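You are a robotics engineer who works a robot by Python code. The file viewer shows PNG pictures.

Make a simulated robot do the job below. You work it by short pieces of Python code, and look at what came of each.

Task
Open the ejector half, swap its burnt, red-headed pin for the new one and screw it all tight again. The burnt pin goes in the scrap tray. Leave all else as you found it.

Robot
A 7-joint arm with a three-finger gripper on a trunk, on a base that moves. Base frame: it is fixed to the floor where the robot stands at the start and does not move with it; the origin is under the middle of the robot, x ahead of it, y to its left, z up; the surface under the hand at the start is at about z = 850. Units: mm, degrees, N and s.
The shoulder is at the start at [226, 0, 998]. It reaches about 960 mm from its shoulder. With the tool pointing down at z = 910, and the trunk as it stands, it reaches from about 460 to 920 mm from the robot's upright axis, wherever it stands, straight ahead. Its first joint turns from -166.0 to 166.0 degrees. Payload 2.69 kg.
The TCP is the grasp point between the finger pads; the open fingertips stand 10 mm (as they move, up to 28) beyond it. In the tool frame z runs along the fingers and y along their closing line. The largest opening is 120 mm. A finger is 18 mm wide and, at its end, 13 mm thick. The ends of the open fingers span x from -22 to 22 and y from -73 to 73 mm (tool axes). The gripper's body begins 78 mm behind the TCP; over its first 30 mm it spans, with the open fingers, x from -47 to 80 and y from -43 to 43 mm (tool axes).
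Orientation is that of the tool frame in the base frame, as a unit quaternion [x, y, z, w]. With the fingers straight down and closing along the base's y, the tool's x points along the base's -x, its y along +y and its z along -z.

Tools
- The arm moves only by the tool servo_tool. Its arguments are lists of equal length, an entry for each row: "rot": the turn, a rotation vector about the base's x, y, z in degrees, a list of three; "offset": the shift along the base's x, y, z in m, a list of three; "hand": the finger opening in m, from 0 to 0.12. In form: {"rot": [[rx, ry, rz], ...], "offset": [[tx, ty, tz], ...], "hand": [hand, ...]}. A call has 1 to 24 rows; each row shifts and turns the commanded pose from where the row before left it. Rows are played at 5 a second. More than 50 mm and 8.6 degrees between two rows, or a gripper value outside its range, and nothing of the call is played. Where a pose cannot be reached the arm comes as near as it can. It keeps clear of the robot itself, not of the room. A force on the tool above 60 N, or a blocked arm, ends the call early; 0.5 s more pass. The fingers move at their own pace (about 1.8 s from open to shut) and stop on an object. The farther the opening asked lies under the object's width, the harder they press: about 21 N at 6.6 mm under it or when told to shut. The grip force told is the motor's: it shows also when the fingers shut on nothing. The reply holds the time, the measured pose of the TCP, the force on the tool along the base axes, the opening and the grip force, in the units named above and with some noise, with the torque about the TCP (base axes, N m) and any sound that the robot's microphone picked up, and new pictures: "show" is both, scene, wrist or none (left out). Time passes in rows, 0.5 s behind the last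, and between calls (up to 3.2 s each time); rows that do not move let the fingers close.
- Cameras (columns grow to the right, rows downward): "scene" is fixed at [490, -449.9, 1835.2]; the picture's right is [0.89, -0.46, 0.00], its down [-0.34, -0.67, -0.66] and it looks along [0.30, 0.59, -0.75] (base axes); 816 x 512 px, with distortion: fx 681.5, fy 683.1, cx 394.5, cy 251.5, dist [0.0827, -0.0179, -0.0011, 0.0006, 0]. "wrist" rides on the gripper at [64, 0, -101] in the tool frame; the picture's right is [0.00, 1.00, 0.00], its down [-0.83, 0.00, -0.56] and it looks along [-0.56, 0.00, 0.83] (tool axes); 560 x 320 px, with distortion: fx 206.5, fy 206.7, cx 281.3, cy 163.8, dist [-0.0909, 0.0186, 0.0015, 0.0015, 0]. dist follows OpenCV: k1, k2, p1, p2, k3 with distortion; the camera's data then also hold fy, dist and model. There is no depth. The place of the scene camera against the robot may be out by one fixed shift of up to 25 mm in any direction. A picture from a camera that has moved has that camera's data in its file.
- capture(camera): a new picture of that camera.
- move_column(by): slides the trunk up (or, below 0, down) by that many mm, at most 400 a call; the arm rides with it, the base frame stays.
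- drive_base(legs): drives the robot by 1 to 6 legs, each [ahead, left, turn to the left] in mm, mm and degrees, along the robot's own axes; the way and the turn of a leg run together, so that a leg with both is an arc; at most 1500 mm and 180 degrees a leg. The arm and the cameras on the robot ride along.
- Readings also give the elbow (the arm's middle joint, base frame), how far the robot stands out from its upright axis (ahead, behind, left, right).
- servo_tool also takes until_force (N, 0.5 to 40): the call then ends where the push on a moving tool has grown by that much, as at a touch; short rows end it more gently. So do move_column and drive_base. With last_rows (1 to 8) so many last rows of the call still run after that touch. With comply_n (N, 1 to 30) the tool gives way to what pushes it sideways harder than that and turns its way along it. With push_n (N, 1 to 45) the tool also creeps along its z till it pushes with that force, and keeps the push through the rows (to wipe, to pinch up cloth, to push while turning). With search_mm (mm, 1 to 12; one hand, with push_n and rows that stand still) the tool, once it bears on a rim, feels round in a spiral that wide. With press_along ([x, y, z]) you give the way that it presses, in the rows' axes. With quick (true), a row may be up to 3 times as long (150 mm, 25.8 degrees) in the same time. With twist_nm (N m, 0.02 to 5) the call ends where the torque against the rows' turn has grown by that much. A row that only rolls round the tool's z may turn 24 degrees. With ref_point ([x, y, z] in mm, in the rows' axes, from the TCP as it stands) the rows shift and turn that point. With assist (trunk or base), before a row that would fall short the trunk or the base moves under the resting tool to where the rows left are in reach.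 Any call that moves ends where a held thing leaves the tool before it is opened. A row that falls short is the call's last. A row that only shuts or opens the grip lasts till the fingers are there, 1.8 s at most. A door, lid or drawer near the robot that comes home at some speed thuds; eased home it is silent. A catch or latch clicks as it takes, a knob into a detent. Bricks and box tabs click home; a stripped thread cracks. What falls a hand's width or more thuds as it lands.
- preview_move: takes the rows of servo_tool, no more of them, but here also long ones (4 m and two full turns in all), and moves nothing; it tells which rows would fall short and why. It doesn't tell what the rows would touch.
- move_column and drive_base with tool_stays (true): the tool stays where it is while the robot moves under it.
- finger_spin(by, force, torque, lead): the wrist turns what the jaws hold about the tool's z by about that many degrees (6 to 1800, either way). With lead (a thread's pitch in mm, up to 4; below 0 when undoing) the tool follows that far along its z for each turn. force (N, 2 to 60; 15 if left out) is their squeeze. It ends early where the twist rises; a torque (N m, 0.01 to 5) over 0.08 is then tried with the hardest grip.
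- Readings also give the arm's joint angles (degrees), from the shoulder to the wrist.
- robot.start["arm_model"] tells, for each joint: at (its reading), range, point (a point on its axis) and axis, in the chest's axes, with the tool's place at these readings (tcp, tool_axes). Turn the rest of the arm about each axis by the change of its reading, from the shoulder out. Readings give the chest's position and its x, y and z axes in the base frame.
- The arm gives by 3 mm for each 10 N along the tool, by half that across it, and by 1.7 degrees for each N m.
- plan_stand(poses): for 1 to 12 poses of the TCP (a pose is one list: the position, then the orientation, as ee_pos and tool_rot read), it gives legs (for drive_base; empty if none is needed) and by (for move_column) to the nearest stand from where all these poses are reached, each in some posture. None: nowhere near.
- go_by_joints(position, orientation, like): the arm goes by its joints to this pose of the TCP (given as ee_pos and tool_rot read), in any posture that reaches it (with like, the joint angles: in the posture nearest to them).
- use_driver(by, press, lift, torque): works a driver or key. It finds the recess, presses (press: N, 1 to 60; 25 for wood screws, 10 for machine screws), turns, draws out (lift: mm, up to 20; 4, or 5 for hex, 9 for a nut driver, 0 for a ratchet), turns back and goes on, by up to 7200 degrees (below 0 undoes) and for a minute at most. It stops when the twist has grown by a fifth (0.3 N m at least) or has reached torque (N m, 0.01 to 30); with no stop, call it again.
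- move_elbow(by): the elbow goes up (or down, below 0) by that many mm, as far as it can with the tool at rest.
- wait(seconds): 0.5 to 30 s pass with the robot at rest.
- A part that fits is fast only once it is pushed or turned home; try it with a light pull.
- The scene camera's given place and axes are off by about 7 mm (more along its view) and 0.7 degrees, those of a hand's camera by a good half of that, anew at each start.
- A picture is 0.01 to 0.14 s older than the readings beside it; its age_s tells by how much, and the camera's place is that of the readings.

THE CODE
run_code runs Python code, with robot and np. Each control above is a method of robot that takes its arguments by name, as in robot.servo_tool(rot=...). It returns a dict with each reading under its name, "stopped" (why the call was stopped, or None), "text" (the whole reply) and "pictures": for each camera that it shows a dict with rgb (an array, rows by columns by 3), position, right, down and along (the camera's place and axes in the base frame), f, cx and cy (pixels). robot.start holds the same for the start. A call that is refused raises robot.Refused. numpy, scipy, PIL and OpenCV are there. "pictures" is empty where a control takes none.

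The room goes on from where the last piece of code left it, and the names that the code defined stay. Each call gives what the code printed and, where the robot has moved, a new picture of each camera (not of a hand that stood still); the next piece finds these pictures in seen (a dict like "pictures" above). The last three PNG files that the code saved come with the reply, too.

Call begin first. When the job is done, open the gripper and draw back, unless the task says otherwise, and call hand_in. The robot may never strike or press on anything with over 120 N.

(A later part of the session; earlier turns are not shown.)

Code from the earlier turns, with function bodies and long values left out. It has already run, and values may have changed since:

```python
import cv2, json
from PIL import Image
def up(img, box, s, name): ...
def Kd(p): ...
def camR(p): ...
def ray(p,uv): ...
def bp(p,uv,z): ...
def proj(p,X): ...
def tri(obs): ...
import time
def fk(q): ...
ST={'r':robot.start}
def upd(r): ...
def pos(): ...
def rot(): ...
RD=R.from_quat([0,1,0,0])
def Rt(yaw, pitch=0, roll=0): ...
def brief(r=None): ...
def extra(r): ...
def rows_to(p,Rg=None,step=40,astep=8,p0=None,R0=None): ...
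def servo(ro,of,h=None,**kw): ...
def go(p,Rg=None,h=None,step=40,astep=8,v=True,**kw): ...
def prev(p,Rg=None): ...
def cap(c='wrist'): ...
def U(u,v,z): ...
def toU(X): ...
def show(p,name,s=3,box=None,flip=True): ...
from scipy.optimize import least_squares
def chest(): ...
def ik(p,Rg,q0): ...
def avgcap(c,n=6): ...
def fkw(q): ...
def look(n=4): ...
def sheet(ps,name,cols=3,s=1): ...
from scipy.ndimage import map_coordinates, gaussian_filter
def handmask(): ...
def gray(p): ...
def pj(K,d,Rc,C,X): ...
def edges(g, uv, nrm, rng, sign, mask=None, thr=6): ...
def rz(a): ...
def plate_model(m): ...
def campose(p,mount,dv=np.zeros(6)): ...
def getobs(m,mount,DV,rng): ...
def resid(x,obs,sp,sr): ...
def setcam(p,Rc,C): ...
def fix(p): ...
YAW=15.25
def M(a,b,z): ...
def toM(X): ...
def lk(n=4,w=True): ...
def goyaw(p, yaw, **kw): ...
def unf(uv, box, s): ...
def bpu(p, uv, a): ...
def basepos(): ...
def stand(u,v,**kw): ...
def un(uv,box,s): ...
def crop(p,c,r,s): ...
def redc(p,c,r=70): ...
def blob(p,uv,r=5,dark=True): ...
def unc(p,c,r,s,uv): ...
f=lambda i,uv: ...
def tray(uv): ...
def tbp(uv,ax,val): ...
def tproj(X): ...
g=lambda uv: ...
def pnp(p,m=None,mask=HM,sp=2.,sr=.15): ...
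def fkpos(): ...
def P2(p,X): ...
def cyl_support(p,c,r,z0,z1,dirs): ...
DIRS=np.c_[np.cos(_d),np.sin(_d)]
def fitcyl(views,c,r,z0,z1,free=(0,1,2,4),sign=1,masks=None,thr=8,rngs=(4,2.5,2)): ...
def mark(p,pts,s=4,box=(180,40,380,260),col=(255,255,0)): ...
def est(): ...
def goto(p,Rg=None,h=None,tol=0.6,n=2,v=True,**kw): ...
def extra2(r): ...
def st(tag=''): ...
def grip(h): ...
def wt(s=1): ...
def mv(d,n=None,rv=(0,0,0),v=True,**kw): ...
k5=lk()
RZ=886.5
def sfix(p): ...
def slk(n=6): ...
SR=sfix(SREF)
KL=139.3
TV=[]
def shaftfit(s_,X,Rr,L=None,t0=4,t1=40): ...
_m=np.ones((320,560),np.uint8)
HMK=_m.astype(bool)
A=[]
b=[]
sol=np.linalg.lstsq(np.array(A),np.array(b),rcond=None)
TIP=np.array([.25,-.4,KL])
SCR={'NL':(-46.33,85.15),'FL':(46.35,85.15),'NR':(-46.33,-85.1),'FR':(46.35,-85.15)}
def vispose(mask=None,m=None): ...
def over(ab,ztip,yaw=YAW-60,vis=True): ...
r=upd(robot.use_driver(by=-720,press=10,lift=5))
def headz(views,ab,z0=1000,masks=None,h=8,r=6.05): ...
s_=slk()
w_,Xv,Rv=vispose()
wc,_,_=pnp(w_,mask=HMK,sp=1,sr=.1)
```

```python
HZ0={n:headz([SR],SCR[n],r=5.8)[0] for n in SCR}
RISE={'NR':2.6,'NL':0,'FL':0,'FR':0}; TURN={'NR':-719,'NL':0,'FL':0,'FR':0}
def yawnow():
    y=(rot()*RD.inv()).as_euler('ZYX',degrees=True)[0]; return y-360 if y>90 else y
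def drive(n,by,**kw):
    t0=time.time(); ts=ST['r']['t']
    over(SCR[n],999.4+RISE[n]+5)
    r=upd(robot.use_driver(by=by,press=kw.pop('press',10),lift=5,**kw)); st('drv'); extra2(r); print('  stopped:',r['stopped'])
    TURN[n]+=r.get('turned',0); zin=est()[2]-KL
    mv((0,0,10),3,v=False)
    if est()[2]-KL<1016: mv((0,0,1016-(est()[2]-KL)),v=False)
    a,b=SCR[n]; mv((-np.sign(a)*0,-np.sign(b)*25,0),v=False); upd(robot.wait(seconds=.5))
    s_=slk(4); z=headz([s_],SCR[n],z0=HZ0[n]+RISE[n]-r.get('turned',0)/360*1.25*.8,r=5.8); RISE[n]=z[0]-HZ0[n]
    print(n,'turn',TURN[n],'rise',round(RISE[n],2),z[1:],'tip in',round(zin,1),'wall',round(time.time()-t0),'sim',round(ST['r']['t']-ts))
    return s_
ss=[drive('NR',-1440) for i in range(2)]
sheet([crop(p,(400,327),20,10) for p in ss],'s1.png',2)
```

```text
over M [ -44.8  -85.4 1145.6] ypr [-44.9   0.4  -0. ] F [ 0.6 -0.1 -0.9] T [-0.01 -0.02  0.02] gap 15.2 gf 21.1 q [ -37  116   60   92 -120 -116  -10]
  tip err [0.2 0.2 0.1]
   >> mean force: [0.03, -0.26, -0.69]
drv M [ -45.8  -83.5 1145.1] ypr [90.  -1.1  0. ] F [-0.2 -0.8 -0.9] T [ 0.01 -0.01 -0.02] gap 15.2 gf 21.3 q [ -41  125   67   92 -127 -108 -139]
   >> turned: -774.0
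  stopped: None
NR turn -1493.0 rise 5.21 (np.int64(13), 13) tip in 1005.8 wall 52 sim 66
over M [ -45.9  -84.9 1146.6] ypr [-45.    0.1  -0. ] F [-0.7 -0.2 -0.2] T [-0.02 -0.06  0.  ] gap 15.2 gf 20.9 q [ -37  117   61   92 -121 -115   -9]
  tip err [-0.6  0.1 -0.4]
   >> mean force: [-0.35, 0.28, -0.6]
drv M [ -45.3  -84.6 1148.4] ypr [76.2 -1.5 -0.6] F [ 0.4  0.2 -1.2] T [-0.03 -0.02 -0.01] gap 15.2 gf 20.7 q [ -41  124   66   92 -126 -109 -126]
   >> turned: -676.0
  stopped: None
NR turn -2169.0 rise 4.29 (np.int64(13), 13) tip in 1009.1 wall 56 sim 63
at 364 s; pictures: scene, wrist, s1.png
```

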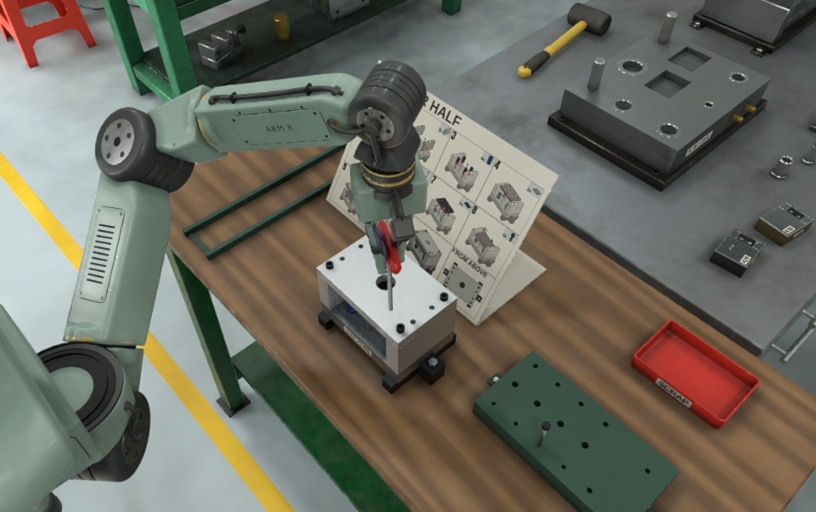

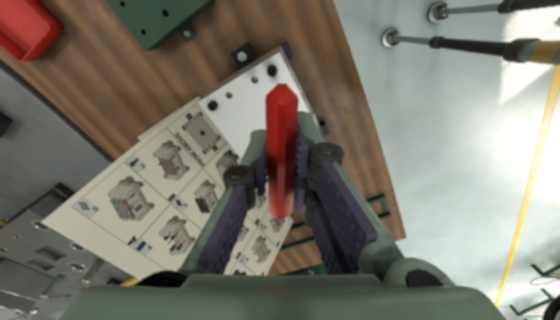

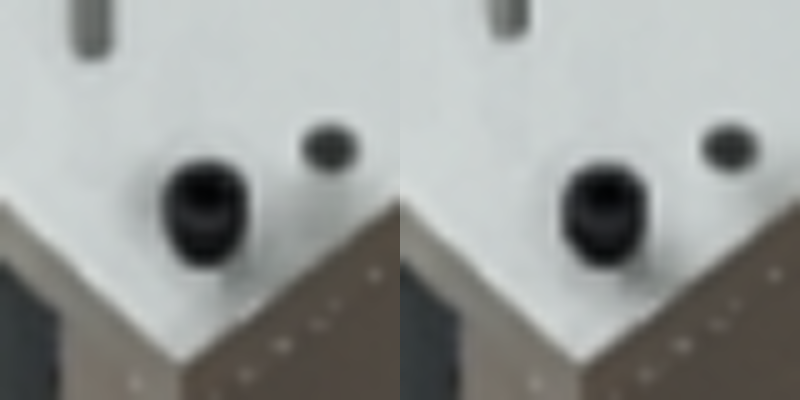

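```python
def yawnow():
    y=(rot()*RD.inv()).as_euler('ZYX',degrees=True)[0]; q=ST['r']['joint angles']; e=-50-q[6]
    return y+360*np.round((e-y)/360)
def goyaw(p,yaw,**kw):
    y0=yawnow(); n=max(1,int(np.ceil(abs(yaw-y0)/150))); p0=pos()
    for i in range(1,n+1):
        r=go(p0+(np.array(p)-p0)*i/n,Rt(y0+(yaw-y0)*i/n),**kw)
        if r['stopped']: break
    return r
print(yawnow())
ss=[drive('FL',-1440) for i in range(2)]
ss.append(drive('FL',-420))
sheet([crop(p,(373,236),20,10) for p in ss],'s1.png',3)
```

```text
76.19926207090036
over M [  45.9   84.3 1142.7] ypr [-44.8   0.    0.1] F [ 0.6 -0.6 -1.3] T [-0.03  0.02  0.05] gap 15.2 gf 21.1 q [ -50  118   69   77 -114 -115   22]
  tip err [-0.3 -0.1 -0.3]
   >> mean force: [0.22, 0.09, -0.25]
drv M [  42.9   89.5 1138.2] ypr [-25.   -1.4   1. ] F [ 0.9 -0.1  0.7] T [-0.02 -0.03 -0.01] gap 15.2 gf 21.0 q [ -51  116   66   79 -112 -114    1]
   >> mean force: [0.09, -0.03, 3.38] | turned: 0.0 | stopped: the bit has found no recess
  stopped: the bit has found no recess
FL turn 0.0 rise -0.02 (np.int64(13), 13) tip in 998.9 wall 69 sim 71
over M [  45.5   85.  1143.5] ypr [-45.   -0.5  -0. ] F [-0.4  0.  -1.2] T [-0.02 -0.03  0.03] gap 15.2 gf 20.6 q [ -50  117   68   76 -114 -115   22]
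  tip err [-0.   0.2  0.5]
   >> mean force: [-0.28, 0.12, -0.81]
drv M [  43.4   84.2 1138.7] ypr [-25.   -1.4   0.5] F [-0.8 -0.2 -0.5] T [0.   0.01 0.02] gap 15.2 gf 20.7 q [ -51  115   66   79 -112 -115    0]
   >> mean force: [0.1, 0.0, 3.29] | turned: 0.0 | stopped: the bit has found no recess
  stopped: the bit has found no recess
FL turn 0.0 rise 0.03 (np.int64(13), 13) tip in 999.4 wall 72 sim 68
over M [  45.5   85.9 1143.7] ypr [-45.2  -0.   -0.1] F [ 0.3  0.  -0.8] T [ 0.01 -0.04 -0.01] gap 15.2 gf 21.1 q [ -50  117   68   77 -114 -115   22]
  tip err [-0.2  0.4  0.2]
   >> mean force: [0.07, 0.35, -0.87]
drv M [  45.6   84.5 1139.7] ypr [113.9  -1.9   0. ] F [ 0.8 -0.3 -0.3] T [ 0.01  0.02 -0.02] gap 15.2 gf 20.5 q [ -52  125   78   77 -122 -108 -133]
   >> turned: -150.0
  stopped: None
FL turn -150.0 rise 0.37 (np.int64(13), 13) tip in 1000.4 wall 79 sim 69
at 572 s; pictures: scene, wrist, s1.png
```

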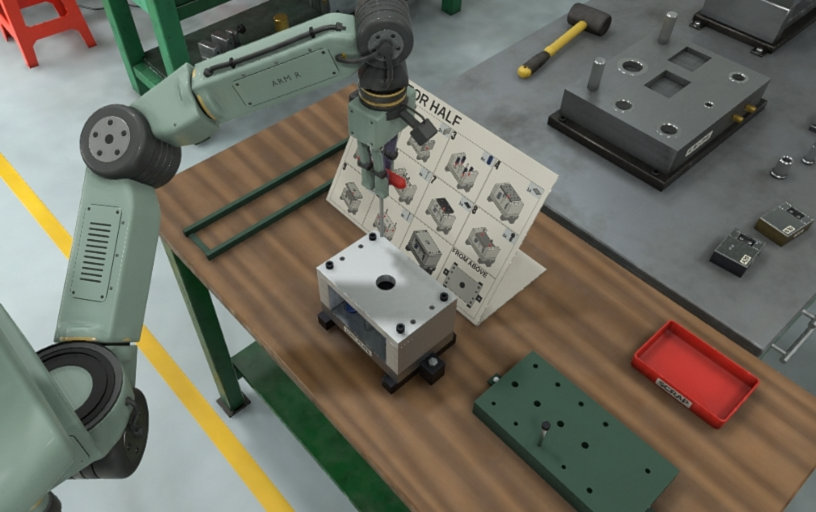

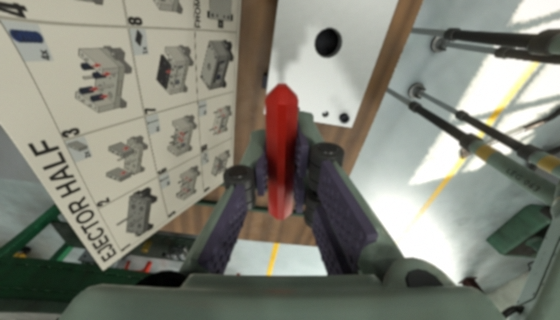

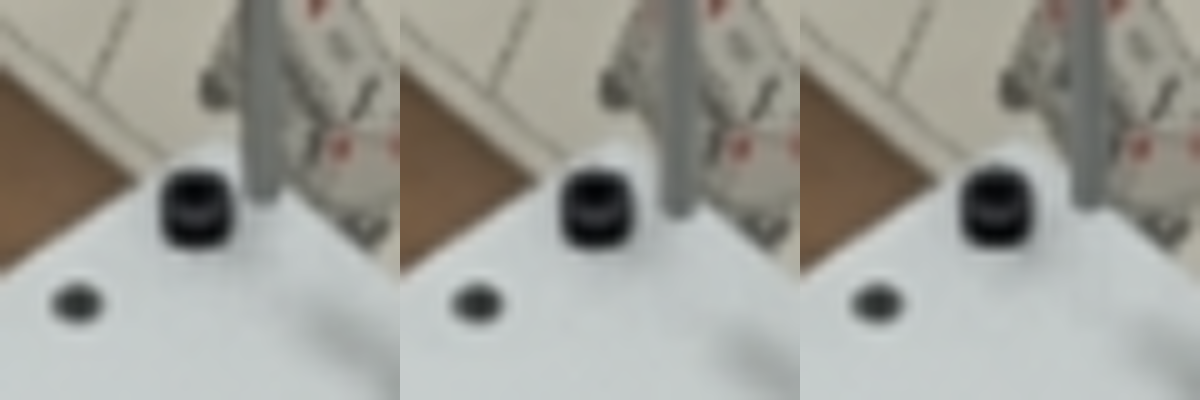

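```python
def tipcal(yaws=(YAW+30,YAW-60,YAW-150),z=1140,at=(10,-40),vis=True):
    A=[];b=[];ee=[]
    for yaw in yaws:
        goyaw(M(*at,z),yaw,v=False); upd(robot.wait(seconds=.5)); s_=slk(4)
        if vis: w_,Xv,Rv=vispose()
        else: Xv,Rv=est(),rot()
        o,J,w,e=shaftfit(s_,Xv,Rv); A.append(np.r_[J,1]); b.append(o); ee.append(e)
    sol=np.linalg.lstsq(np.array(A),np.array(b),rcond=None)[0]; print('tip',sol,'ends',ee); return sol
go(M(10,-40,1152),v=False)
sol=tipcal()
k6=lk(); sheet([crop(k5,(281,150),100,3),crop(k6,(281,150),100,3)],'s1.png',2)
```

```text
tip [4.07 0.03 0.01] ends [np.float64(3.25), np.float64(0.5), np.float64(-1.25)]
at 585 s; pictures: scene, wrist, s1.png
```

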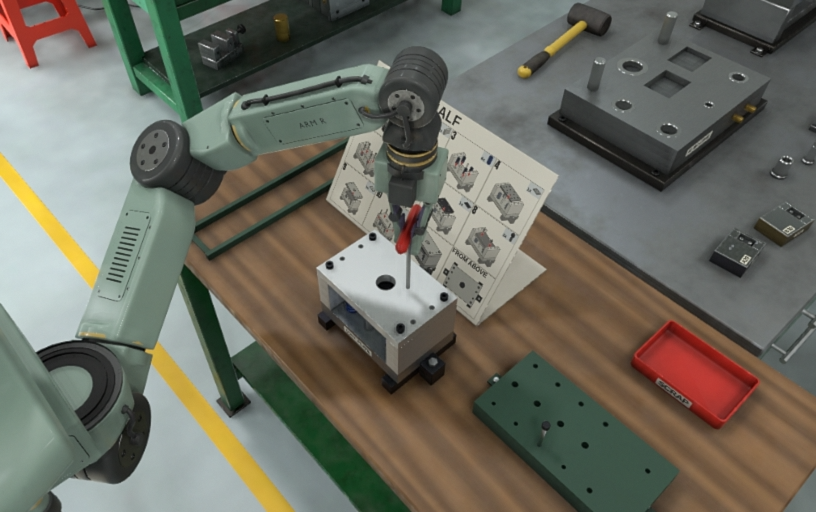

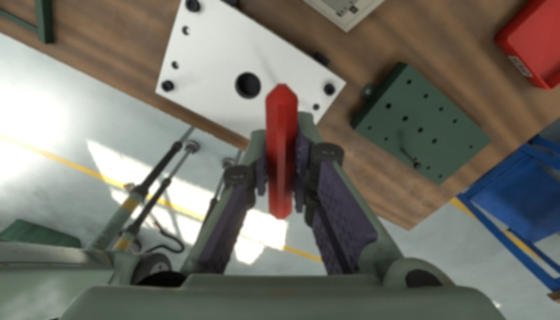

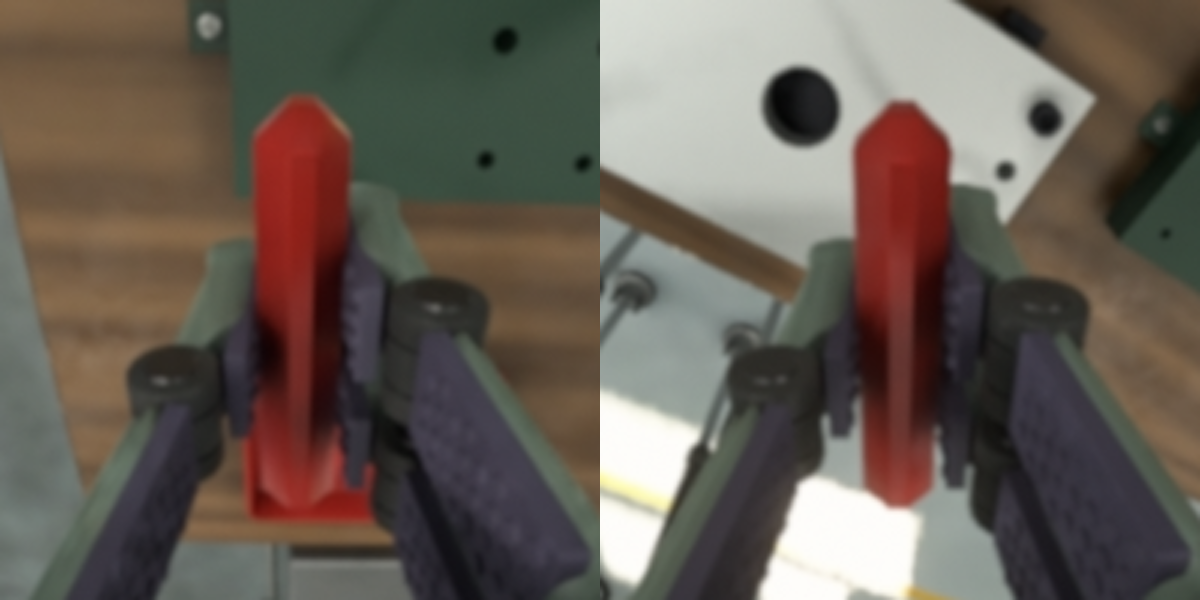

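```python
def straighten(off,over_=0.6):
    # off: tip offset in tool x,y ; push back against the wall of the 32 mm centre hole
    yaw=YAW-60; Rg=Rt(yaw); o=Rg.apply([off[0],off[1],0]); d=o/np.linalg.norm(o)
    goyaw(M(0,0,1146),yaw,v=False); w_,Xv,Rv=vispose(); err=Xv+Rv.apply([0,0,KL])-M(0,0,1146-KL)
    r=servo([[0,0,0]]*4,[np.array([-err[0],-err[1],-21])/4000]*4)
    L=16-3.2+over_
    r=servo([[0,0,0]]*8,[d*L/8000]*8,until_force=8); st('push'); extra2(r); wt(.5)
    r=servo([[0,0,0]]*2,[-d*L/2000]*2); mv((0,0,16),v=False)
straighten(sol[:2]); sol=tipcal()
```

```text
push M [  -8.4   11.2 1126.3] ypr [-44.8  -0.7  -0.3] F [-0.  -0.8 -1.1] T [-0.19 -0.07  0.01] gap 15.2 gf 20.9 q [ -52  120   67   92 -123 -108    8]
wait M [  -8.2   11.5 1126.5] ypr [-44.8  -0.7  -0.3] F [ 0.6 -1.7 -0.2] T [-0.25 -0.07  0.  ] gap 15.2 gf 21.1 q [ -52  120   67   92 -123 -108    8]
   >> mean force: [0.45, -0.65, -0.9]
tip [ 3.62 -0.56  0.15] ends [np.float64(3.0), np.float64(0.75), np.float64(-1.0)]
at 604 s; pictures: scene, wrist
```

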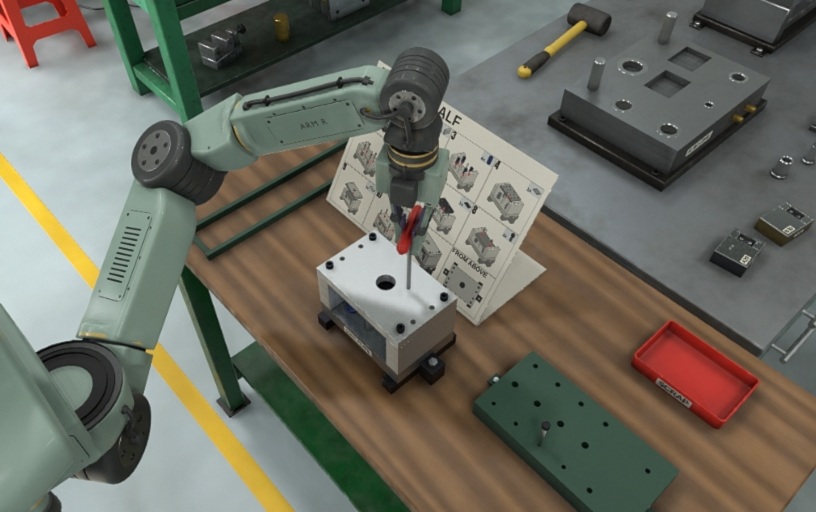

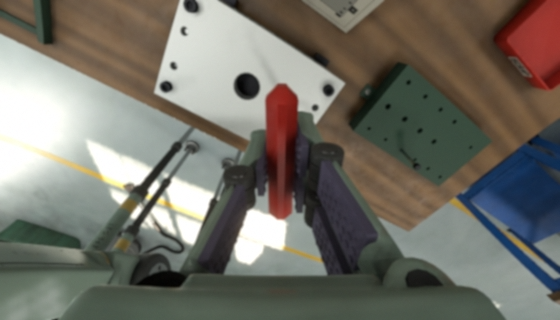

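```python
straighten(sol[:2],3.3); sol=tipcal()
```

```text
push M [ -10.7   11.4 1124.6] ypr [-45.   -0.4  -0.1] F [ 1.1 -1.4 -0.4] T [-0.23 -0.11  0.  ] gap 15.2 gf 20.2 q [ -52  119   67   92 -122 -109    8]
wait M [ -10.5   11.2 1124.8] ypr [-44.9  -0.4  -0.1] F [-0.5 -1.8 -0.6] T [-0.26 -0.04  0.01] gap 15.2 gf 21.0 q [ -52  119   67   92 -122 -109    8]
   >> mean force: [0.88, -1.58, -0.57]
tip [ 2.9  -0.66  0.11] ends [np.float64(2.75), np.float64(1.0), np.float64(-0.75)]
at 624 s; pictures: scene, wrist
```

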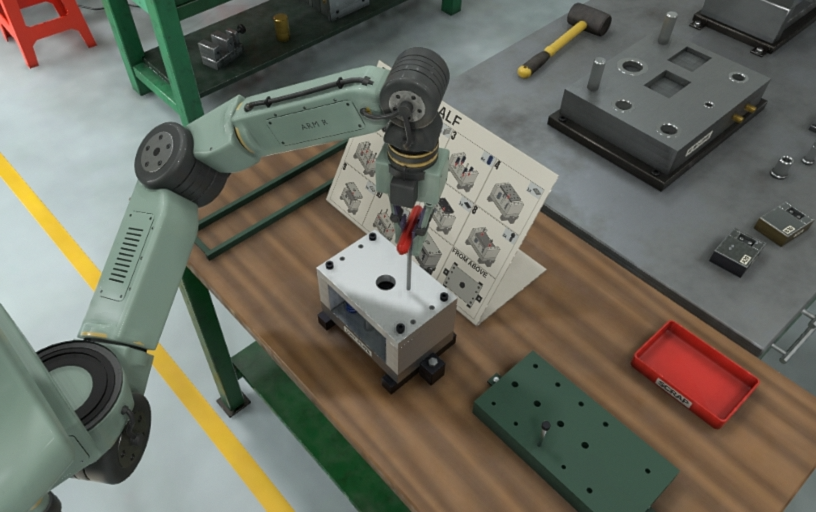

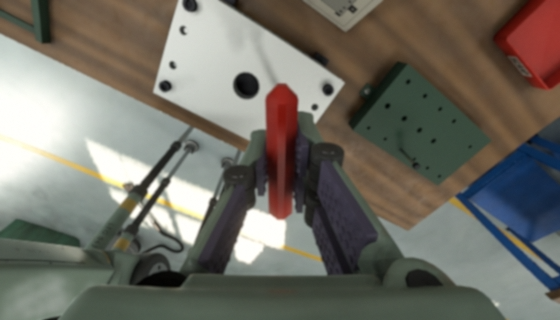

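```python
straighten(sol[:2],6.2); sol=tipcal()
```

```text
push M [ -13.3   13.  1126.7] ypr [-44.4  -0.5   0.2] F [ 0.6 -1.1  0.4] T [-0.17 -0.15 -0.01] gap 15.2 gf 21.0 q [ -52  119   66   93 -122 -109    7]
wait M [ -13.7   12.9 1126.9] ypr [-44.4  -0.5   0.2] F [ 1.2 -0.9 -0.5] T [-0.19 -0.13  0.01] gap 15.2 gf 20.9 q [ -52  119   66   93 -122 -109    7]
   >> mean force: [1.23, -1.4, -0.08]
tip [ 0.74 -0.41  0.05] ends [np.float64(1.25), np.float64(1.0), np.float64(0.5)]
at 644 s; pictures: scene, wrist
```

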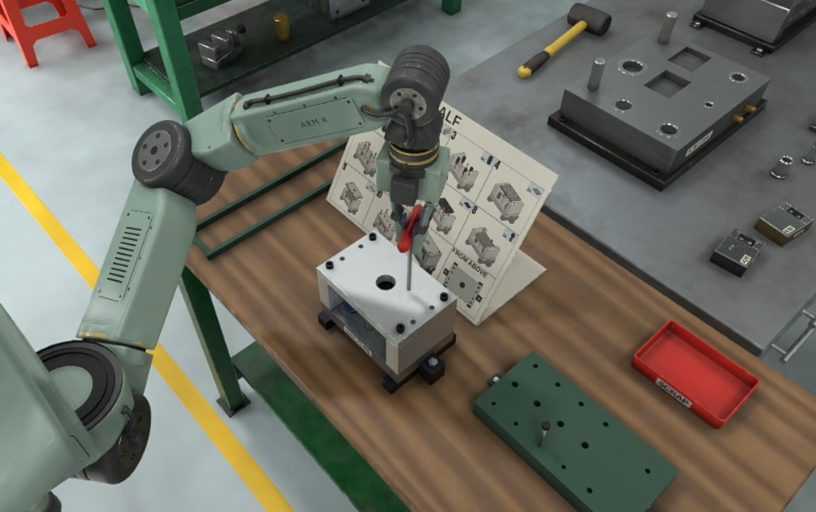

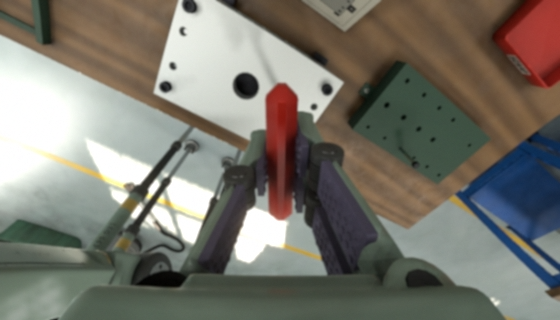

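```python
TIP[:2]=sol[:2]
def recal(zmin=1150):
    p=toM(est()); go(M(p[0],p[1],max(p[2],zmin)),v=False); goyaw(M(10,-40,zmin),YAW+20,v=False)
    sol=tipcal((YAW+20,YAW-60,YAW-140))
    if np.linalg.norm(sol[:2])>2.2:
        straighten(sol[:2],6.3 if abs(sol[0])>abs(sol[1]) else 5); sol=tipcal((YAW+20,YAW-60,YAW-140))
    TIP[:2]=sol[:2]; go(M(10,-40,zmin),v=False)
go(M(10,-40,1150),v=False)
ss=[]
for i in range(2):
    ss.append(drive('FL',-(1650+TURN['FL']))); recal()
sheet([crop(p,(373,236),20,10) for p in ss],'s1.png',2)
```

```text
over M [  46.3   82.9 1143.6] ypr [-44.7   0.4  -0. ] F [ 0.3  0.  -1.3] T [-0.01  0.02  0.02] gap 15.2 gf 21.1 q [ -51  122   74   76 -120 -111   24]
  tip err [ 0.5 -0.4  0.4]
   >> mean force: [0.12, 0.31, -0.46]
drv M [  45.2   84.5 1141.8] ypr [113.5  -0.5   0.2] F [-0.1  0.7 -1.5] T [ 0.02 -0.01 -0.03] gap 15.2 gf 21.0 q [ -52  125   77   77 -122 -108 -132]
   >> turned: -785.0
  stopped: None
FL turn -935.0 rise 3.62 (np.int64(13), 13) tip in 1002.5 wall 54 sim 66
tip [ 1.43 -0.21 -0.1 ] ends [np.float64(1.5), np.float64(1.0), np.float64(0.0)]
over M [  47.4   83.  1147.1] ypr [-44.9   0.4  -0.2] F [ 1.1 -0.4 -1.1] T [-0.    0.02 -0.01] gap 15.2 gf 20.2 q [ -50  121   73   75 -118 -112   24]
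  tip err [ 0.2 -0.3  0.5]
   >> mean force: [-0.21, -0.07, -0.62]
drv M [  45.5   84.2 1139.3] ypr [-21.9  -0.5   0.2] F [ 0.7 -0.2 -0.5] T [ 0.01 -0.   -0.01] gap 15.2 gf 21.2 q [ -53  123   75   78 -121 -108    2]
   >> turned: -713.0
  stopped: None
FL turn -1648.0 rise 5.28 (np.int64(13), 13) tip in 1000.0 wall 51 sim 64
tip [ 2.13 -0.16  0.11] ends [np.float64(1.75), np.float64(0.5), np.float64(-0.25)]
at 800 s; pictures: scene, wrist, s1.png
```

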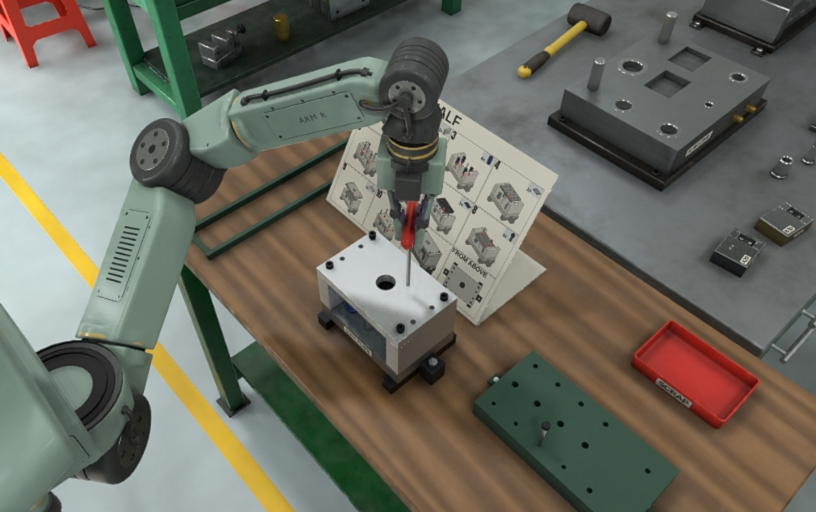

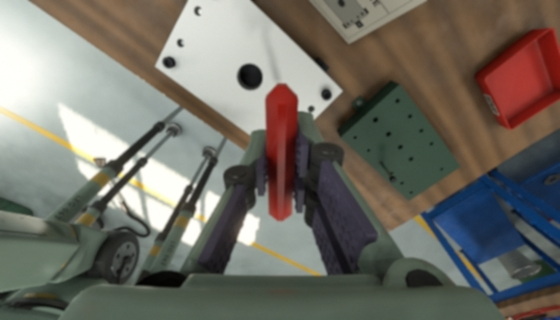

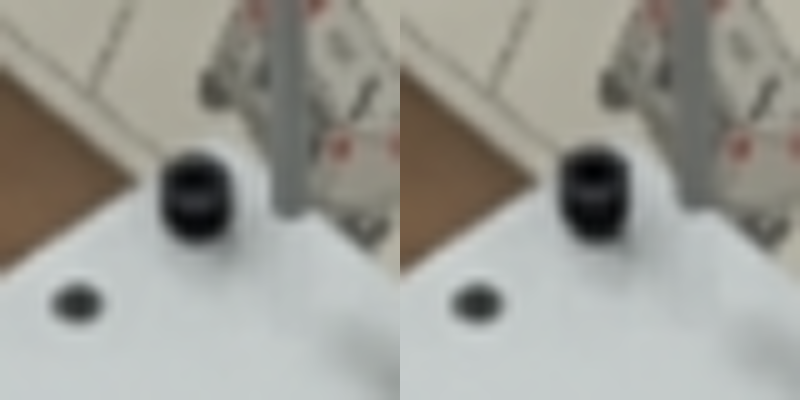

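```python
ss=[]
for i in range(4):
    if TURN['NL']<-1620: break
    ss.append(drive('NL',-(1700+TURN['NL']))); recal()
sheet([crop(p,(330,264),20,10) for p in ss],'s1.png',len(ss))
```

```text
over M [ -50.7   86.2 1157.2] ypr [-44.8  -0.3  -0.2] F [ 1.  -0.2  0.1] T [0.   0.   0.02] gap 15.2 gf 20.5 q [ -66  122   62   95 -127 -110   16]
  tip err [ 1.4 -0.3 -0. ]
   >> mean force: [-0.19, 0.21, -0.99]
drv M [ -50.3   85.4 1137.6] ypr [-62.7  -0.9   0. ] F [ 0.1 -0.7  0.2] T [ 0.01 -0.04 -0.01] gap 15.2 gf 20.9 q [ -70  125   65   98 -130 -105   36]
   >> the upper arm leant on something, up to 52 N | hardest press of base, trunk or arm so far: 48 N | stops so far: 1 | stopped: the arm was blocked; the commanded pose is now the measured one | turned: 0.0
  stopped: the arm was blocked; the commanded pose is now the measured one
NL turn 0.0 rise 0.05 (np.int64(14), 14) tip in 998.3 wall 37 sim 33
tip [ 2.18 -0.23  0.11] ends [np.float64(1.75), np.float64(0.5), np.float64(-0.25)]
over M [ -51.    84.4 1157. ] ypr [-44.7   0.4  -0. ] F [-0.3  0.2  0. ] T [-0.03  0.01  0.01] gap 15.2 gf 20.8 q [ -66  122   62   95 -127 -111   15]
  tip err [ 0.2 -0.1 -0.8]
   >> mean force: [-0.38, 0.02, -0.09] | hardest press of base, trunk or arm so far: 48 N | stops so far: 1
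drv M [ -52.3   83.4 1137.2] ypr [-28.1  -1.    0.1] F [ 0.   0.4 -0.1] T [ 0.04 -0.02  0.04] gap 15.2 gf 21.5 q [ -63  114   58   98 -122 -114   -7]
   >> mean force: [0.0, 0.11, 3.23] | hardest press of base, trunk or arm so far: 48 N | stops so far: 1 | turned: 0.0 | stopped: the bit has found no recess
  stopped: the bit has found no recess
NL turn 0.0 rise -0.01 (np.int64(14), 14) tip in 997.9 wall 74 sim 71
tip [ 1.85 -0.33 -0.06] ends [np.float64(1.75), np.float64(0.5), np.float64(-0.25)]
over M [ -44.8   83.6 1143.1] ypr [-44.4  -0.1   0. ] F [ 0.   0.  -0.5] T [0.01 0.03 0.  ] gap 15.2 gf 20.8 q [ -65  121   63   96 -126 -110   14]
  tip err [ 5.5  0.4 -0.5]
   >> mean force: [0.33, -0.43, -1.13] | hardest press of base, trunk or arm so far: 48 N | stops so far: 1
drv M [ -45.6   86.2 1140. ] ypr [62.9 -0.1 -0.5] F [0.8 0.1 0. ] T [-0.04 -0.02 -0.02] gap 15.2 gf 20.6 q [ -68  125   66   97 -129 -105  -90]
   >> the upper arm leant on something, up to 39 N | hardest press of base, trunk or arm so far: 48 N | stops so far: 1 | turned: -231.0
  stopped: None
NL turn -231.0 rise 0.83 (np.int64(14), 14) tip in 1000.7 wall 77 sim 69
tip [2.71 0.86 0.01] ends [np.float64(1.75), np.float64(0.0), np.float64(-0.75)]
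push M [  -4.3   17.3 1124.6] ypr [-45.   -0.4  -0.1] F [-0.5 -2.5 -0.2] T [-0.28 -0.06 -0.01] gap 15.2 gf 20.8 q [ -51  118   66   91 -120 -110    8]
   >> hardest press of base, trunk or arm so far: 48 N | stops so far: 1
wait M [  -4.1   16.9 1124.7] ypr [-45.3  -0.2  -0.2] F [-0.3 -1.6 -1.6] T [-0.22 -0.02 -0.01] gap 15.2 gf 20.9 q [ -51  118   66   91 -120 -110    8]
   >> mean force: [0.82, -1.68, -0.19] | hardest press of base, trunk or arm so far: 48 N | stops so far: 1
tip [-2.99 -1.08  0.05] ends [np.float64(-0.5), np.float64(1.75), np.float64(2.25)]
over M [ -47.2   87.6 1144. ] ypr [-45.    0.   -0.3] F [ 0.3  0.4 -0.6] T [-0.02  0.01 -0.01] gap 15.2 gf 20.5 q [ -66  121   62   96 -126 -110   15]
  tip err [  5.   -2.3 -10.8]
   >> mean force: [-0.1, -0.02, -0.92] | hardest press of base, trunk or arm so far: 48 N | stops so far: 1
drv M [ -49.3   87.7 1134. ] ypr [10.6 -0.5 -0.5] F [-0.2  0.3  0. ] T [ 0.16  0.02 -0.02] gap 15.2 gf 20.8 q [ -70  124   65   98 -129 -104  -37]
   >> the upper arm leant on something, up to 56 N | hardest press of base, trunk or arm so far: 53 N | stops so far: 2 | stopped: the arm was blocked; the commanded pose is now the measured one | turned: 0.0
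  stopped: the arm was blocked; the commanded pose is now the measured one
NL turn -231.0 rise 1.05 (np.int64(13), 14) tip in 994.7 wall 40 sim 43
tip [-1.85 -1.23  0.13] ends [np.float64(0.25), np.float64(1.5), np.float64(1.75)]
push M [  -1.4  -21.1 1124.7] ypr [-44.7   0.7   0.6] F [ 0.1  2.7 -0.1] T [ 0.32 -0.07  0.  ] gap 15.2 gf 20.6 q [ -46  119   68   90 -121 -110    5]
   >> hardest press of base, trunk or arm so far: 53 N | stops so far: 2
wait M [  -1.5  -20.8 1124.6] ypr [-44.7   0.6   0.4] F [0.2 2.5 0. ] T [ 0.33 -0.03 -0.01] gap 15.2 gf 21.2 q [ -46  119   68   90 -121 -110    5]
   >> mean force: [-0.5, 3.02, -0.32] | hardest press of base, trunk or arm so far: 53 N | stops so far: 2
tip [ 4.03  1.67 -0.08] ends [np.float64(2.25), np.float64(-0.75), np.float64(-1.5)]
at 1099 s; hardest press of base, trunk or arm so far: 53 N; pictures: scene, wrist, s1.png
```

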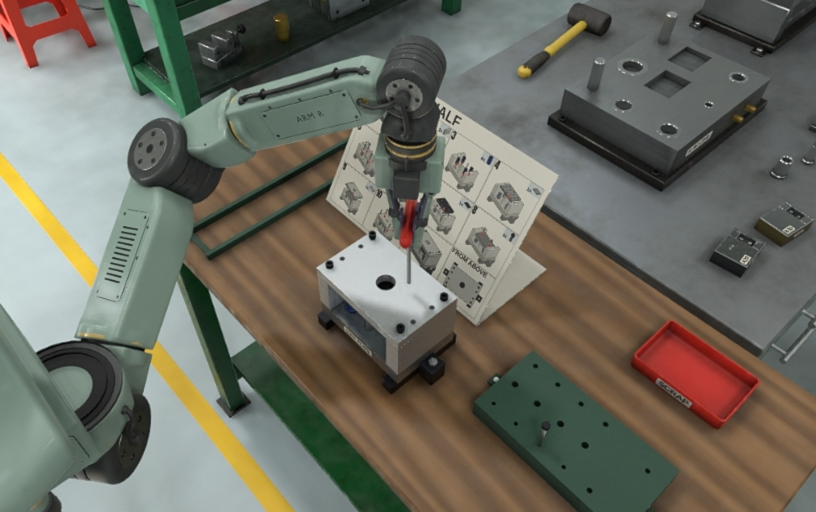

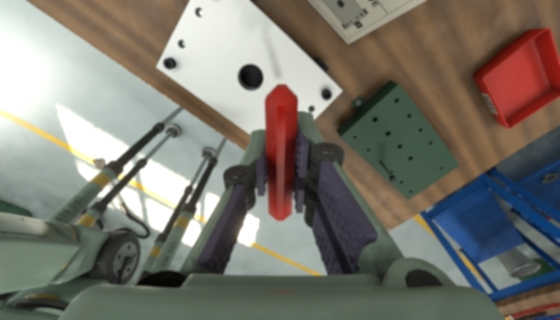

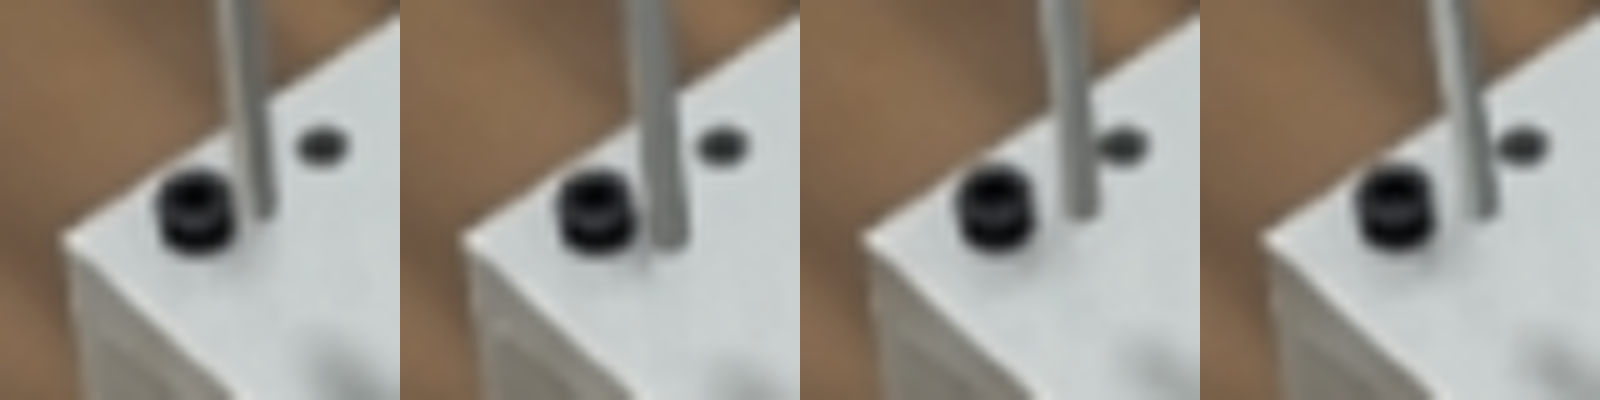

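```python
ss=[]
for i in range(4):
    if TURN['FR']<-1620: break
    ss.append(drive('FR',-(1700+TURN['FR']))); recal()
sheet([crop(p,(444,296),20,10) for p in ss],'s1.png',len(ss))
```

```text
over M [  46.5  -89.4 1143.4] ypr [-44.6  -0.2   0.2] F [-0.8 -0.2 -0.8] T [ 0.    0.   -0.02] gap 15.2 gf 21.3 q [ -30  122   76   73 -118 -111    6]
  tip err [-0.4 -0.2  0.3]
   >> mean force: [-0.25, -0.07, -0.36] | hardest press of base, trunk or arm so far: 53 N | stops so far: 2
drv M [  45.9  -83.3 1140.6] ypr [95.4 -2.1 -0.6] F [-0.5  0.7 -1.2] T [0.01 0.02 0.01] gap 15.2 gf 21.0 q [ -31  125   79   75 -120 -109 -132]
   >> hardest press of base, trunk or arm so far: 53 N | stops so far: 2 | turned: -865.0
  stopped: None
FR turn -865.0 rise 2.93 (np.int64(13), 14) tip in 1001.3 wall 65 sim 70
tip [5.06 0.03 0.03] ends [np.float64(3.0), np.float64(-0.25), np.float64(-2.25)]
push M [  -7.9   15.8 1124.5] ypr [-45.   -0.2  -0.2] F [ 0.1 -2.5 -0.5] T [-0.26 -0.06 -0.01] gap 15.2 gf 20.4 q [ -52  119   67   92 -122 -109    8]
   >> hardest press of base, trunk or arm so far: 53 N | stops so far: 2
wait M [  -7.7   16.  1124.3] ypr [-44.9  -0.1  -0.2] F [ 0.5 -0.8  0. ] T [-0.23 -0.02  0.02] gap 15.2 gf 21.3 q [ -52  119   67   92 -122 -109    8]
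   >> mean force: [0.94, -1.62, -0.07] | hardest press of base, trunk or arm so far: 53 N | stops so far: 2
tip [-1.58 -0.96  0.04] ends [np.float64(0.0), np.float64(1.5), np.float64(1.25)]
over M [  44.1  -83.8 1146.7] ypr [-44.4  -0.    0.3] F [ 0.3 -0.8  0.2] T [ 0.    0.01 -0.05] gap 15.2 gf 21.1 q [ -31  122   75   73 -118 -111    7]
  tip err [-0.4 -0.1  0.2]
   >> mean force: [0.1, -0.27, -0.55] | hardest press of base, trunk or arm so far: 53 N | stops so far: 2
drv M [  46.6  -85.1 1139.7] ypr [-156.8   -1.     0.3] F [ 0.4 -0.5 -0.4] T [-0.02 -0.01  0.01] gap 15.2 gf 20.8 q [ -28  116   68   73 -112 -116  116]
   >> mean force: [0.07, 0.05, 3.02] | hardest press of base, trunk or arm so far: 53 N | stops so far: 2 | turned: -121.0 | stopped: the bit has found no recess
  stopped: the bit has found no recess
FR turn -986.0 rise 3.4 (np.int64(12), 14) tip in 1000.4 wall 60 sim 69
tip [ 4.02 -0.38 -0.05] ends [np.float64(2.5), np.float64(0.25), np.float64(-1.75)]
push M [ -11.5   14.  1125.3] ypr [-44.9  -0.6   0. ] F [ 0.6 -2.4 -0.2] T [-0.25 -0.05  0.  ] gap 15.2 gf 21.3 q [ -52  118   65   93 -121 -110    7]
   >> hardest press of base, trunk or arm so far: 53 N | stops so far: 2
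wait M [ -11.6   14.2 1124.6] ypr [-44.9  -0.5  -0. ] F [-0.  -1.2 -0.2] T [-0.26 -0.11  0.02] gap 15.2 gf 20.9 q [ -52  118   65   93 -121 -110    7]
   >> mean force: [0.77, -1.9, -0.32] | hardest press of base, trunk or arm so far: 53 N | stops so far: 2
tip [ 0.63 -0.86  0.14] ends [np.float64(0.75), np.float64(0.75), np.float64(0.0)]
over M [  47.9  -85.6 1146.6] ypr [-44.7   0.5  -0.1] F [-0.6 -0.  -1.2] T [0.05 0.01 0.  ] gap 15.2 gf 21.0 q [ -30  122   76   72 -118 -112    7]
  tip err [-0.2  0.1 -0.2]
   >> mean force: [0.52, 0.27, -0.82] | hardest press of base, trunk or arm so far: 53 N | stops so far: 2
drv M [  45.6  -85.  1142.7] ypr [98.9 -0.6 -0.1] F [ 0.6 -0.1 -0.2] T [ 0.    0.04 -0.01] gap 15.2 gf 20.5 q [ -31  125   79   74 -121 -108 -135]
   >> hardest press of base, trunk or arm so far: 53 N | stops so far: 2 | turned: -381.0
  stopped: None
FR turn -1367.0 rise 5.4 (np.int64(13), 14) tip in 1003.4 wall 60 sim 56
tip [1.68 0.22 0.16] ends [np.float64(1.0), np.float64(-0.25), np.float64(-0.5)]
over M [  46.3  -86.1 1149.7] ypr [-45.    0.    0.1] F [-0.6 -0.  -0.6] T [-0.02 -0.01  0.01] gap 15.2 gf 20.6 q [ -30  122   75   72 -118 -112    8]
  tip err [-0.4  0.6  1. ]
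   >> mean force: [-0.18, 0.01, -0.48] | hardest press of base, trunk or arm so far: 53 N | stops so far: 2
drv M [  46.4  -84.6 1137.8] ypr [-21.1  -0.6   0.1] F [-0.5  0.  -0.9] T [ 0.01 -0.   -0.01] gap 15.2 gf 20.9 q [ -32  124   79   75 -122 -107  -16]
   >> hardest press of base, trunk or arm so far: 53 N | stops so far: 2 | turned: -332.0
  stopped: None
FR turn -1699.0 rise 4.99 (np.int64(14), 14) tip in 998.5 wall 39 sim 48
tip [ 1.26 -0.12 -0.07] ends [np.float64(1.0), np.float64(0.0), np.float64(-0.5)]
at 1429 s; hardest press of base, trunk or arm so far: 53 N; pictures: scene, wrist, s1.png
```

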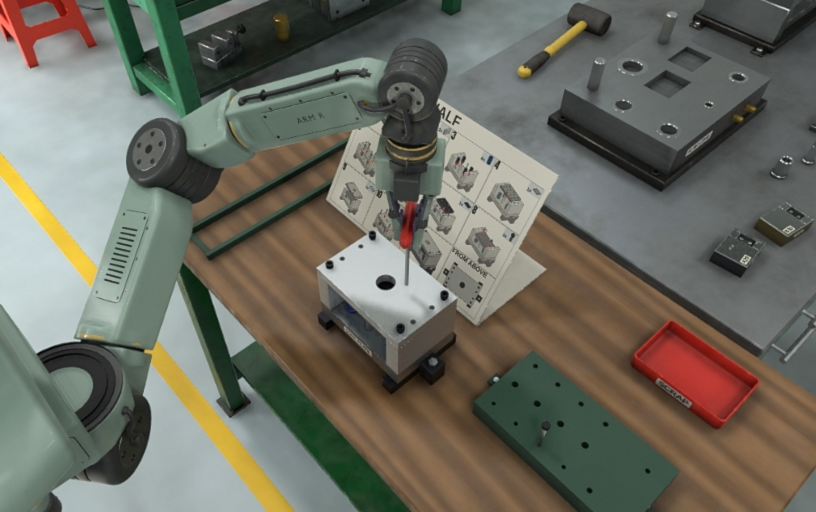

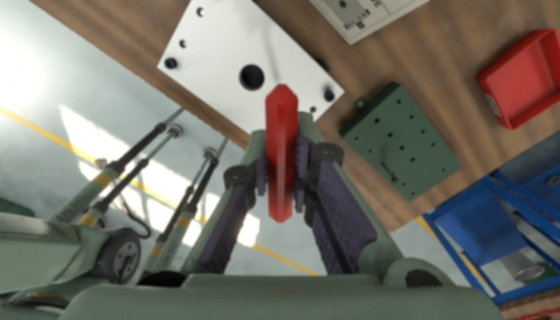

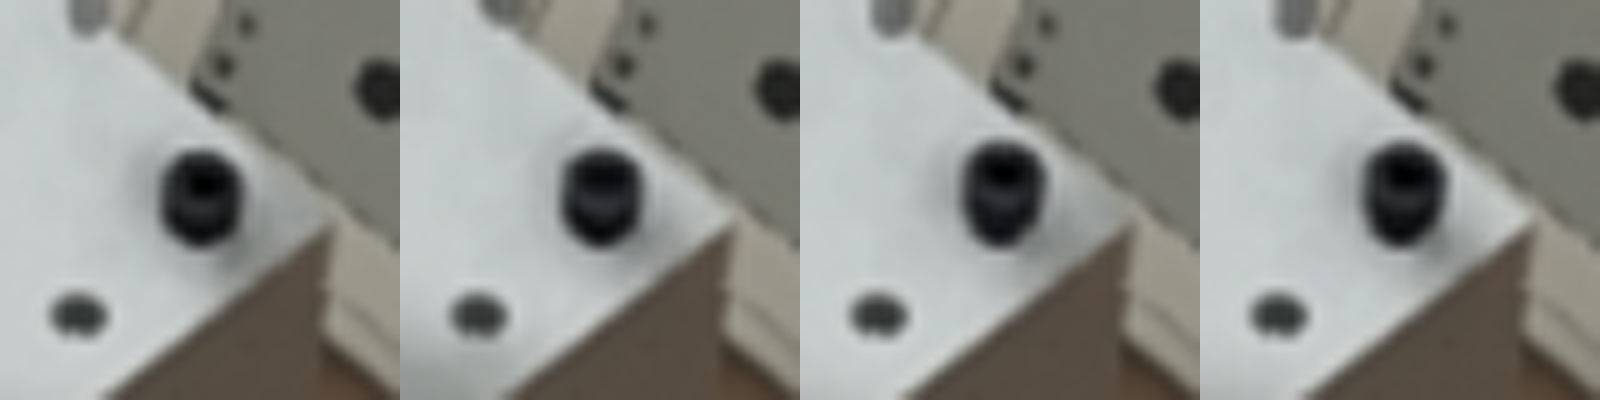

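```python
class Halt(Exception): pass
def upd(r):
    ST['r']=r
    if 'leant' in r['text'] or 'thud' in r['text'] or 'crack' in r['text']: print('!!!',r['text']); raise Halt()
    return r
def extra2(r):
    keys=('t:','ee_pos','tool_rot','force:','ft_torque','finger_gap','gripper_force','joint angles','elbow:','trunk travel','robot x','stands out','chest ','joints allow','hardest press of base, trunk or arm so far: 53','stops so far: 2')
    s=[l.replace('the commanded pose now lies on the row\'s line, as far along as the tool got','') for l in r['text'].split('\n') if not l.startswith(keys)]
    if s: print('   >>',' | '.join(s))
def vispose(mask=None,m=None):
    w_=lk(3)
    try: _,Xv,Rv=pnp(w_,m=m,mask=HMK if mask is None else mask,sp=1.,sr=.1)
    except Exception as ex: Xv=np.zeros(3)
    if np.linalg.norm(Xv-est())>2.5: print('  (vision rejected)'); return w_,est(),rot()
    return w_,Xv,Rv
def stand(u,v,**kw):
    b,h=basepos(); d=np.array([u,v])-b; a=np.radians(YAW-h)
    leg=[float(d[0]*np.cos(a)-d[1]*np.sin(a)),float(d[0]*np.sin(a)+d[1]*np.cos(a)),0.]
    r=upd(robot.drive_base(legs=[leg],**kw)); st('base %s'%str(np.round(basepos()[0]))); extra2(r)
def go(p,Rg=None,h=None,step=40,astep=8,v=True,**kw):
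    ro,of=rows_to(p,Rg,step,astep)
    while ro:
        r=servo(ro[:24],of[:24],h,**kw); ro=ro[24:];of=of[24:]
        if r['stopped'] or 'out of reach' in r['text']:
            if not kw: st('GO FAILED'); extra2(r); raise Halt()
            break
    if v: st('go'); extra2(r)
    return r
KH=np.array([104.9,-445.1])
goyaw(M(10,-120,1152),YAW,v=False)
stand(200,-260)
go(M(KH[0],KH[1],1100),Rt(YAW))
over(KH,RZ+3,yaw=YAW,vis=False)
s_=slk(); 
def smark(p,c,pts,r=20,s=15):
    img=crop(p,c,r,s).copy(); x0,y0=int(round(c[0]))-r,int(round(c[1]))-r
    for uv in pts: cv2.circle(img,(int(round((uv[0]-x0+.5)*s-.5)),int(round((uv[1]-y0+.5)*s-.5))),2,(255,255,0),-1)
    return img
c=P2(s_,M(*KH,RZ))[0]
Image.fromarray(smark(s_,c,P2(s_,[M(*KH,RZ+t) for t in (0,3,10,20,30)]))).save('s1.png')
```

```text
base [ 203. -259.] M [  93.7 -364.1 1152. ] ypr [15.2  0.2  0.1] F [-0.1 -0.6  0. ] T [ 0.   -0.02 -0.02] gap 15.2 gf 21.2 q [ -28  122   72   77 -120 -112  -60]
go M [ 104.2 -445.7 1098.2] ypr [15.3  0.1  0.1] F [ 0.4 -0.   0.1] T [-0.01 -0.03 -0.02] gap 15.2 gf 20.9 q [ -17  118   79   75 -116 -107  -66]
over M [ 106.3 -444.6 1028.8] ypr [15.4  0.2  0.1] F [-0.3  0.1 -0.5] T [0.01 0.03 0.03] gap 15.2 gf 20.9 q [ -20  113   81   84 -113 -100  -68]
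  tip err [-0.4  0.7  0.1]
   >> mean force: [0.54, 0.19, -0.38]
at 1440 s; hardest press of base, trunk or arm so far: 53 N; pictures: scene, wrist, s1.png
```

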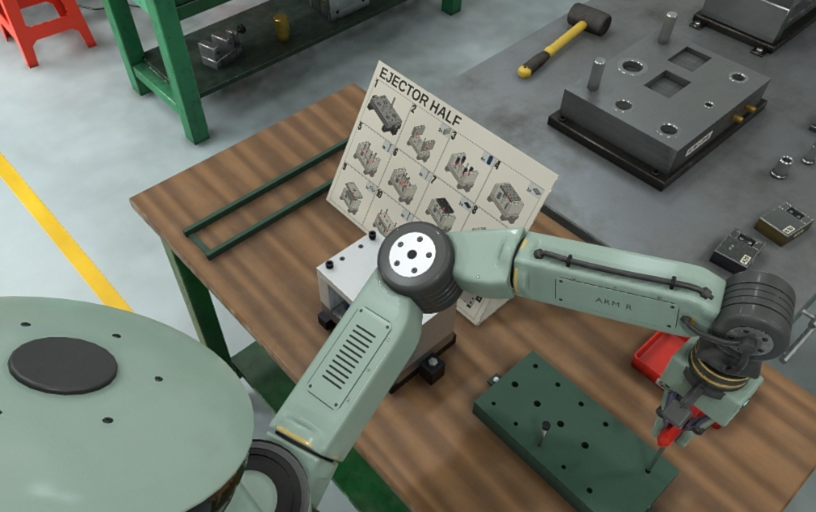

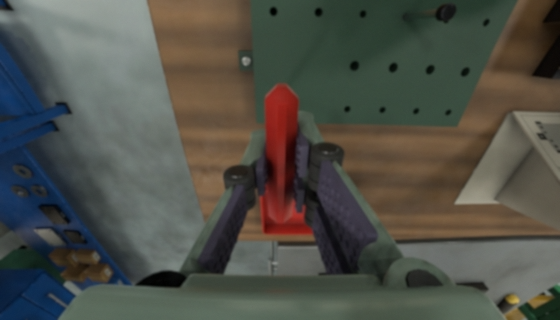

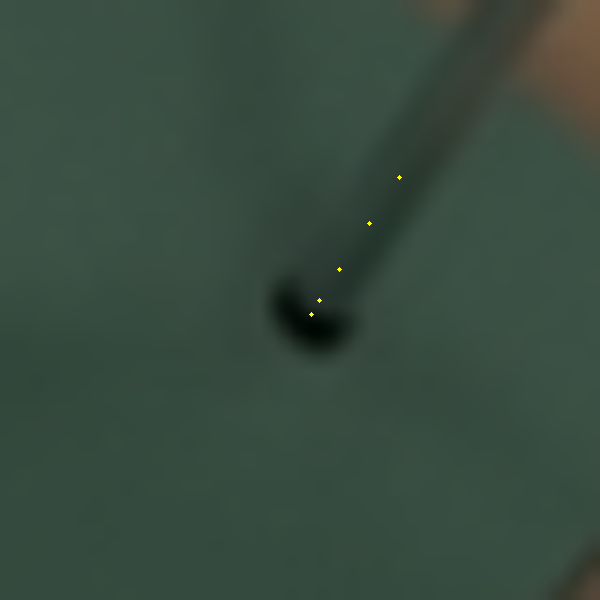

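```python
r=mv((0,0,-10),10,until_force=3)
if not r['stopped']:
    r=mv((0,0,-26),20,until_force=3)
wt(.5)
```

```text
mv M [ 107.4 -445.1 1019. ] ypr [15.4  0.2  0.1] F [-0.1 -0.3 -0.4] T [ 0.01 -0.01  0.  ] gap 15.2 gf 20.9 q [ -20  113   82   84 -112 -100  -69]
mv M [ 107.4 -445.9  993.4] ypr [15.2  0.3  0.2] F [-1.5 -0.3 -0.2] T [-0.02  0.26 -0.02] gap 15.2 gf 20.5 q [ -20  110   83   86 -110  -98  -69]
wait M [ 107.5 -445.9  993.3] ypr [15.2  0.3  0.2] F [-2.6 -0.9 -1. ] T [-0.03  0.2   0.01] gap 15.2 gf 20.7 q [ -20  110   83   86 -110  -98  -69]
   >> mean force: [-1.95, -0.83, 0.07]
at 1447 s; hardest press of base, trunk or arm so far: 53 N; pictures: scene, wrist
```

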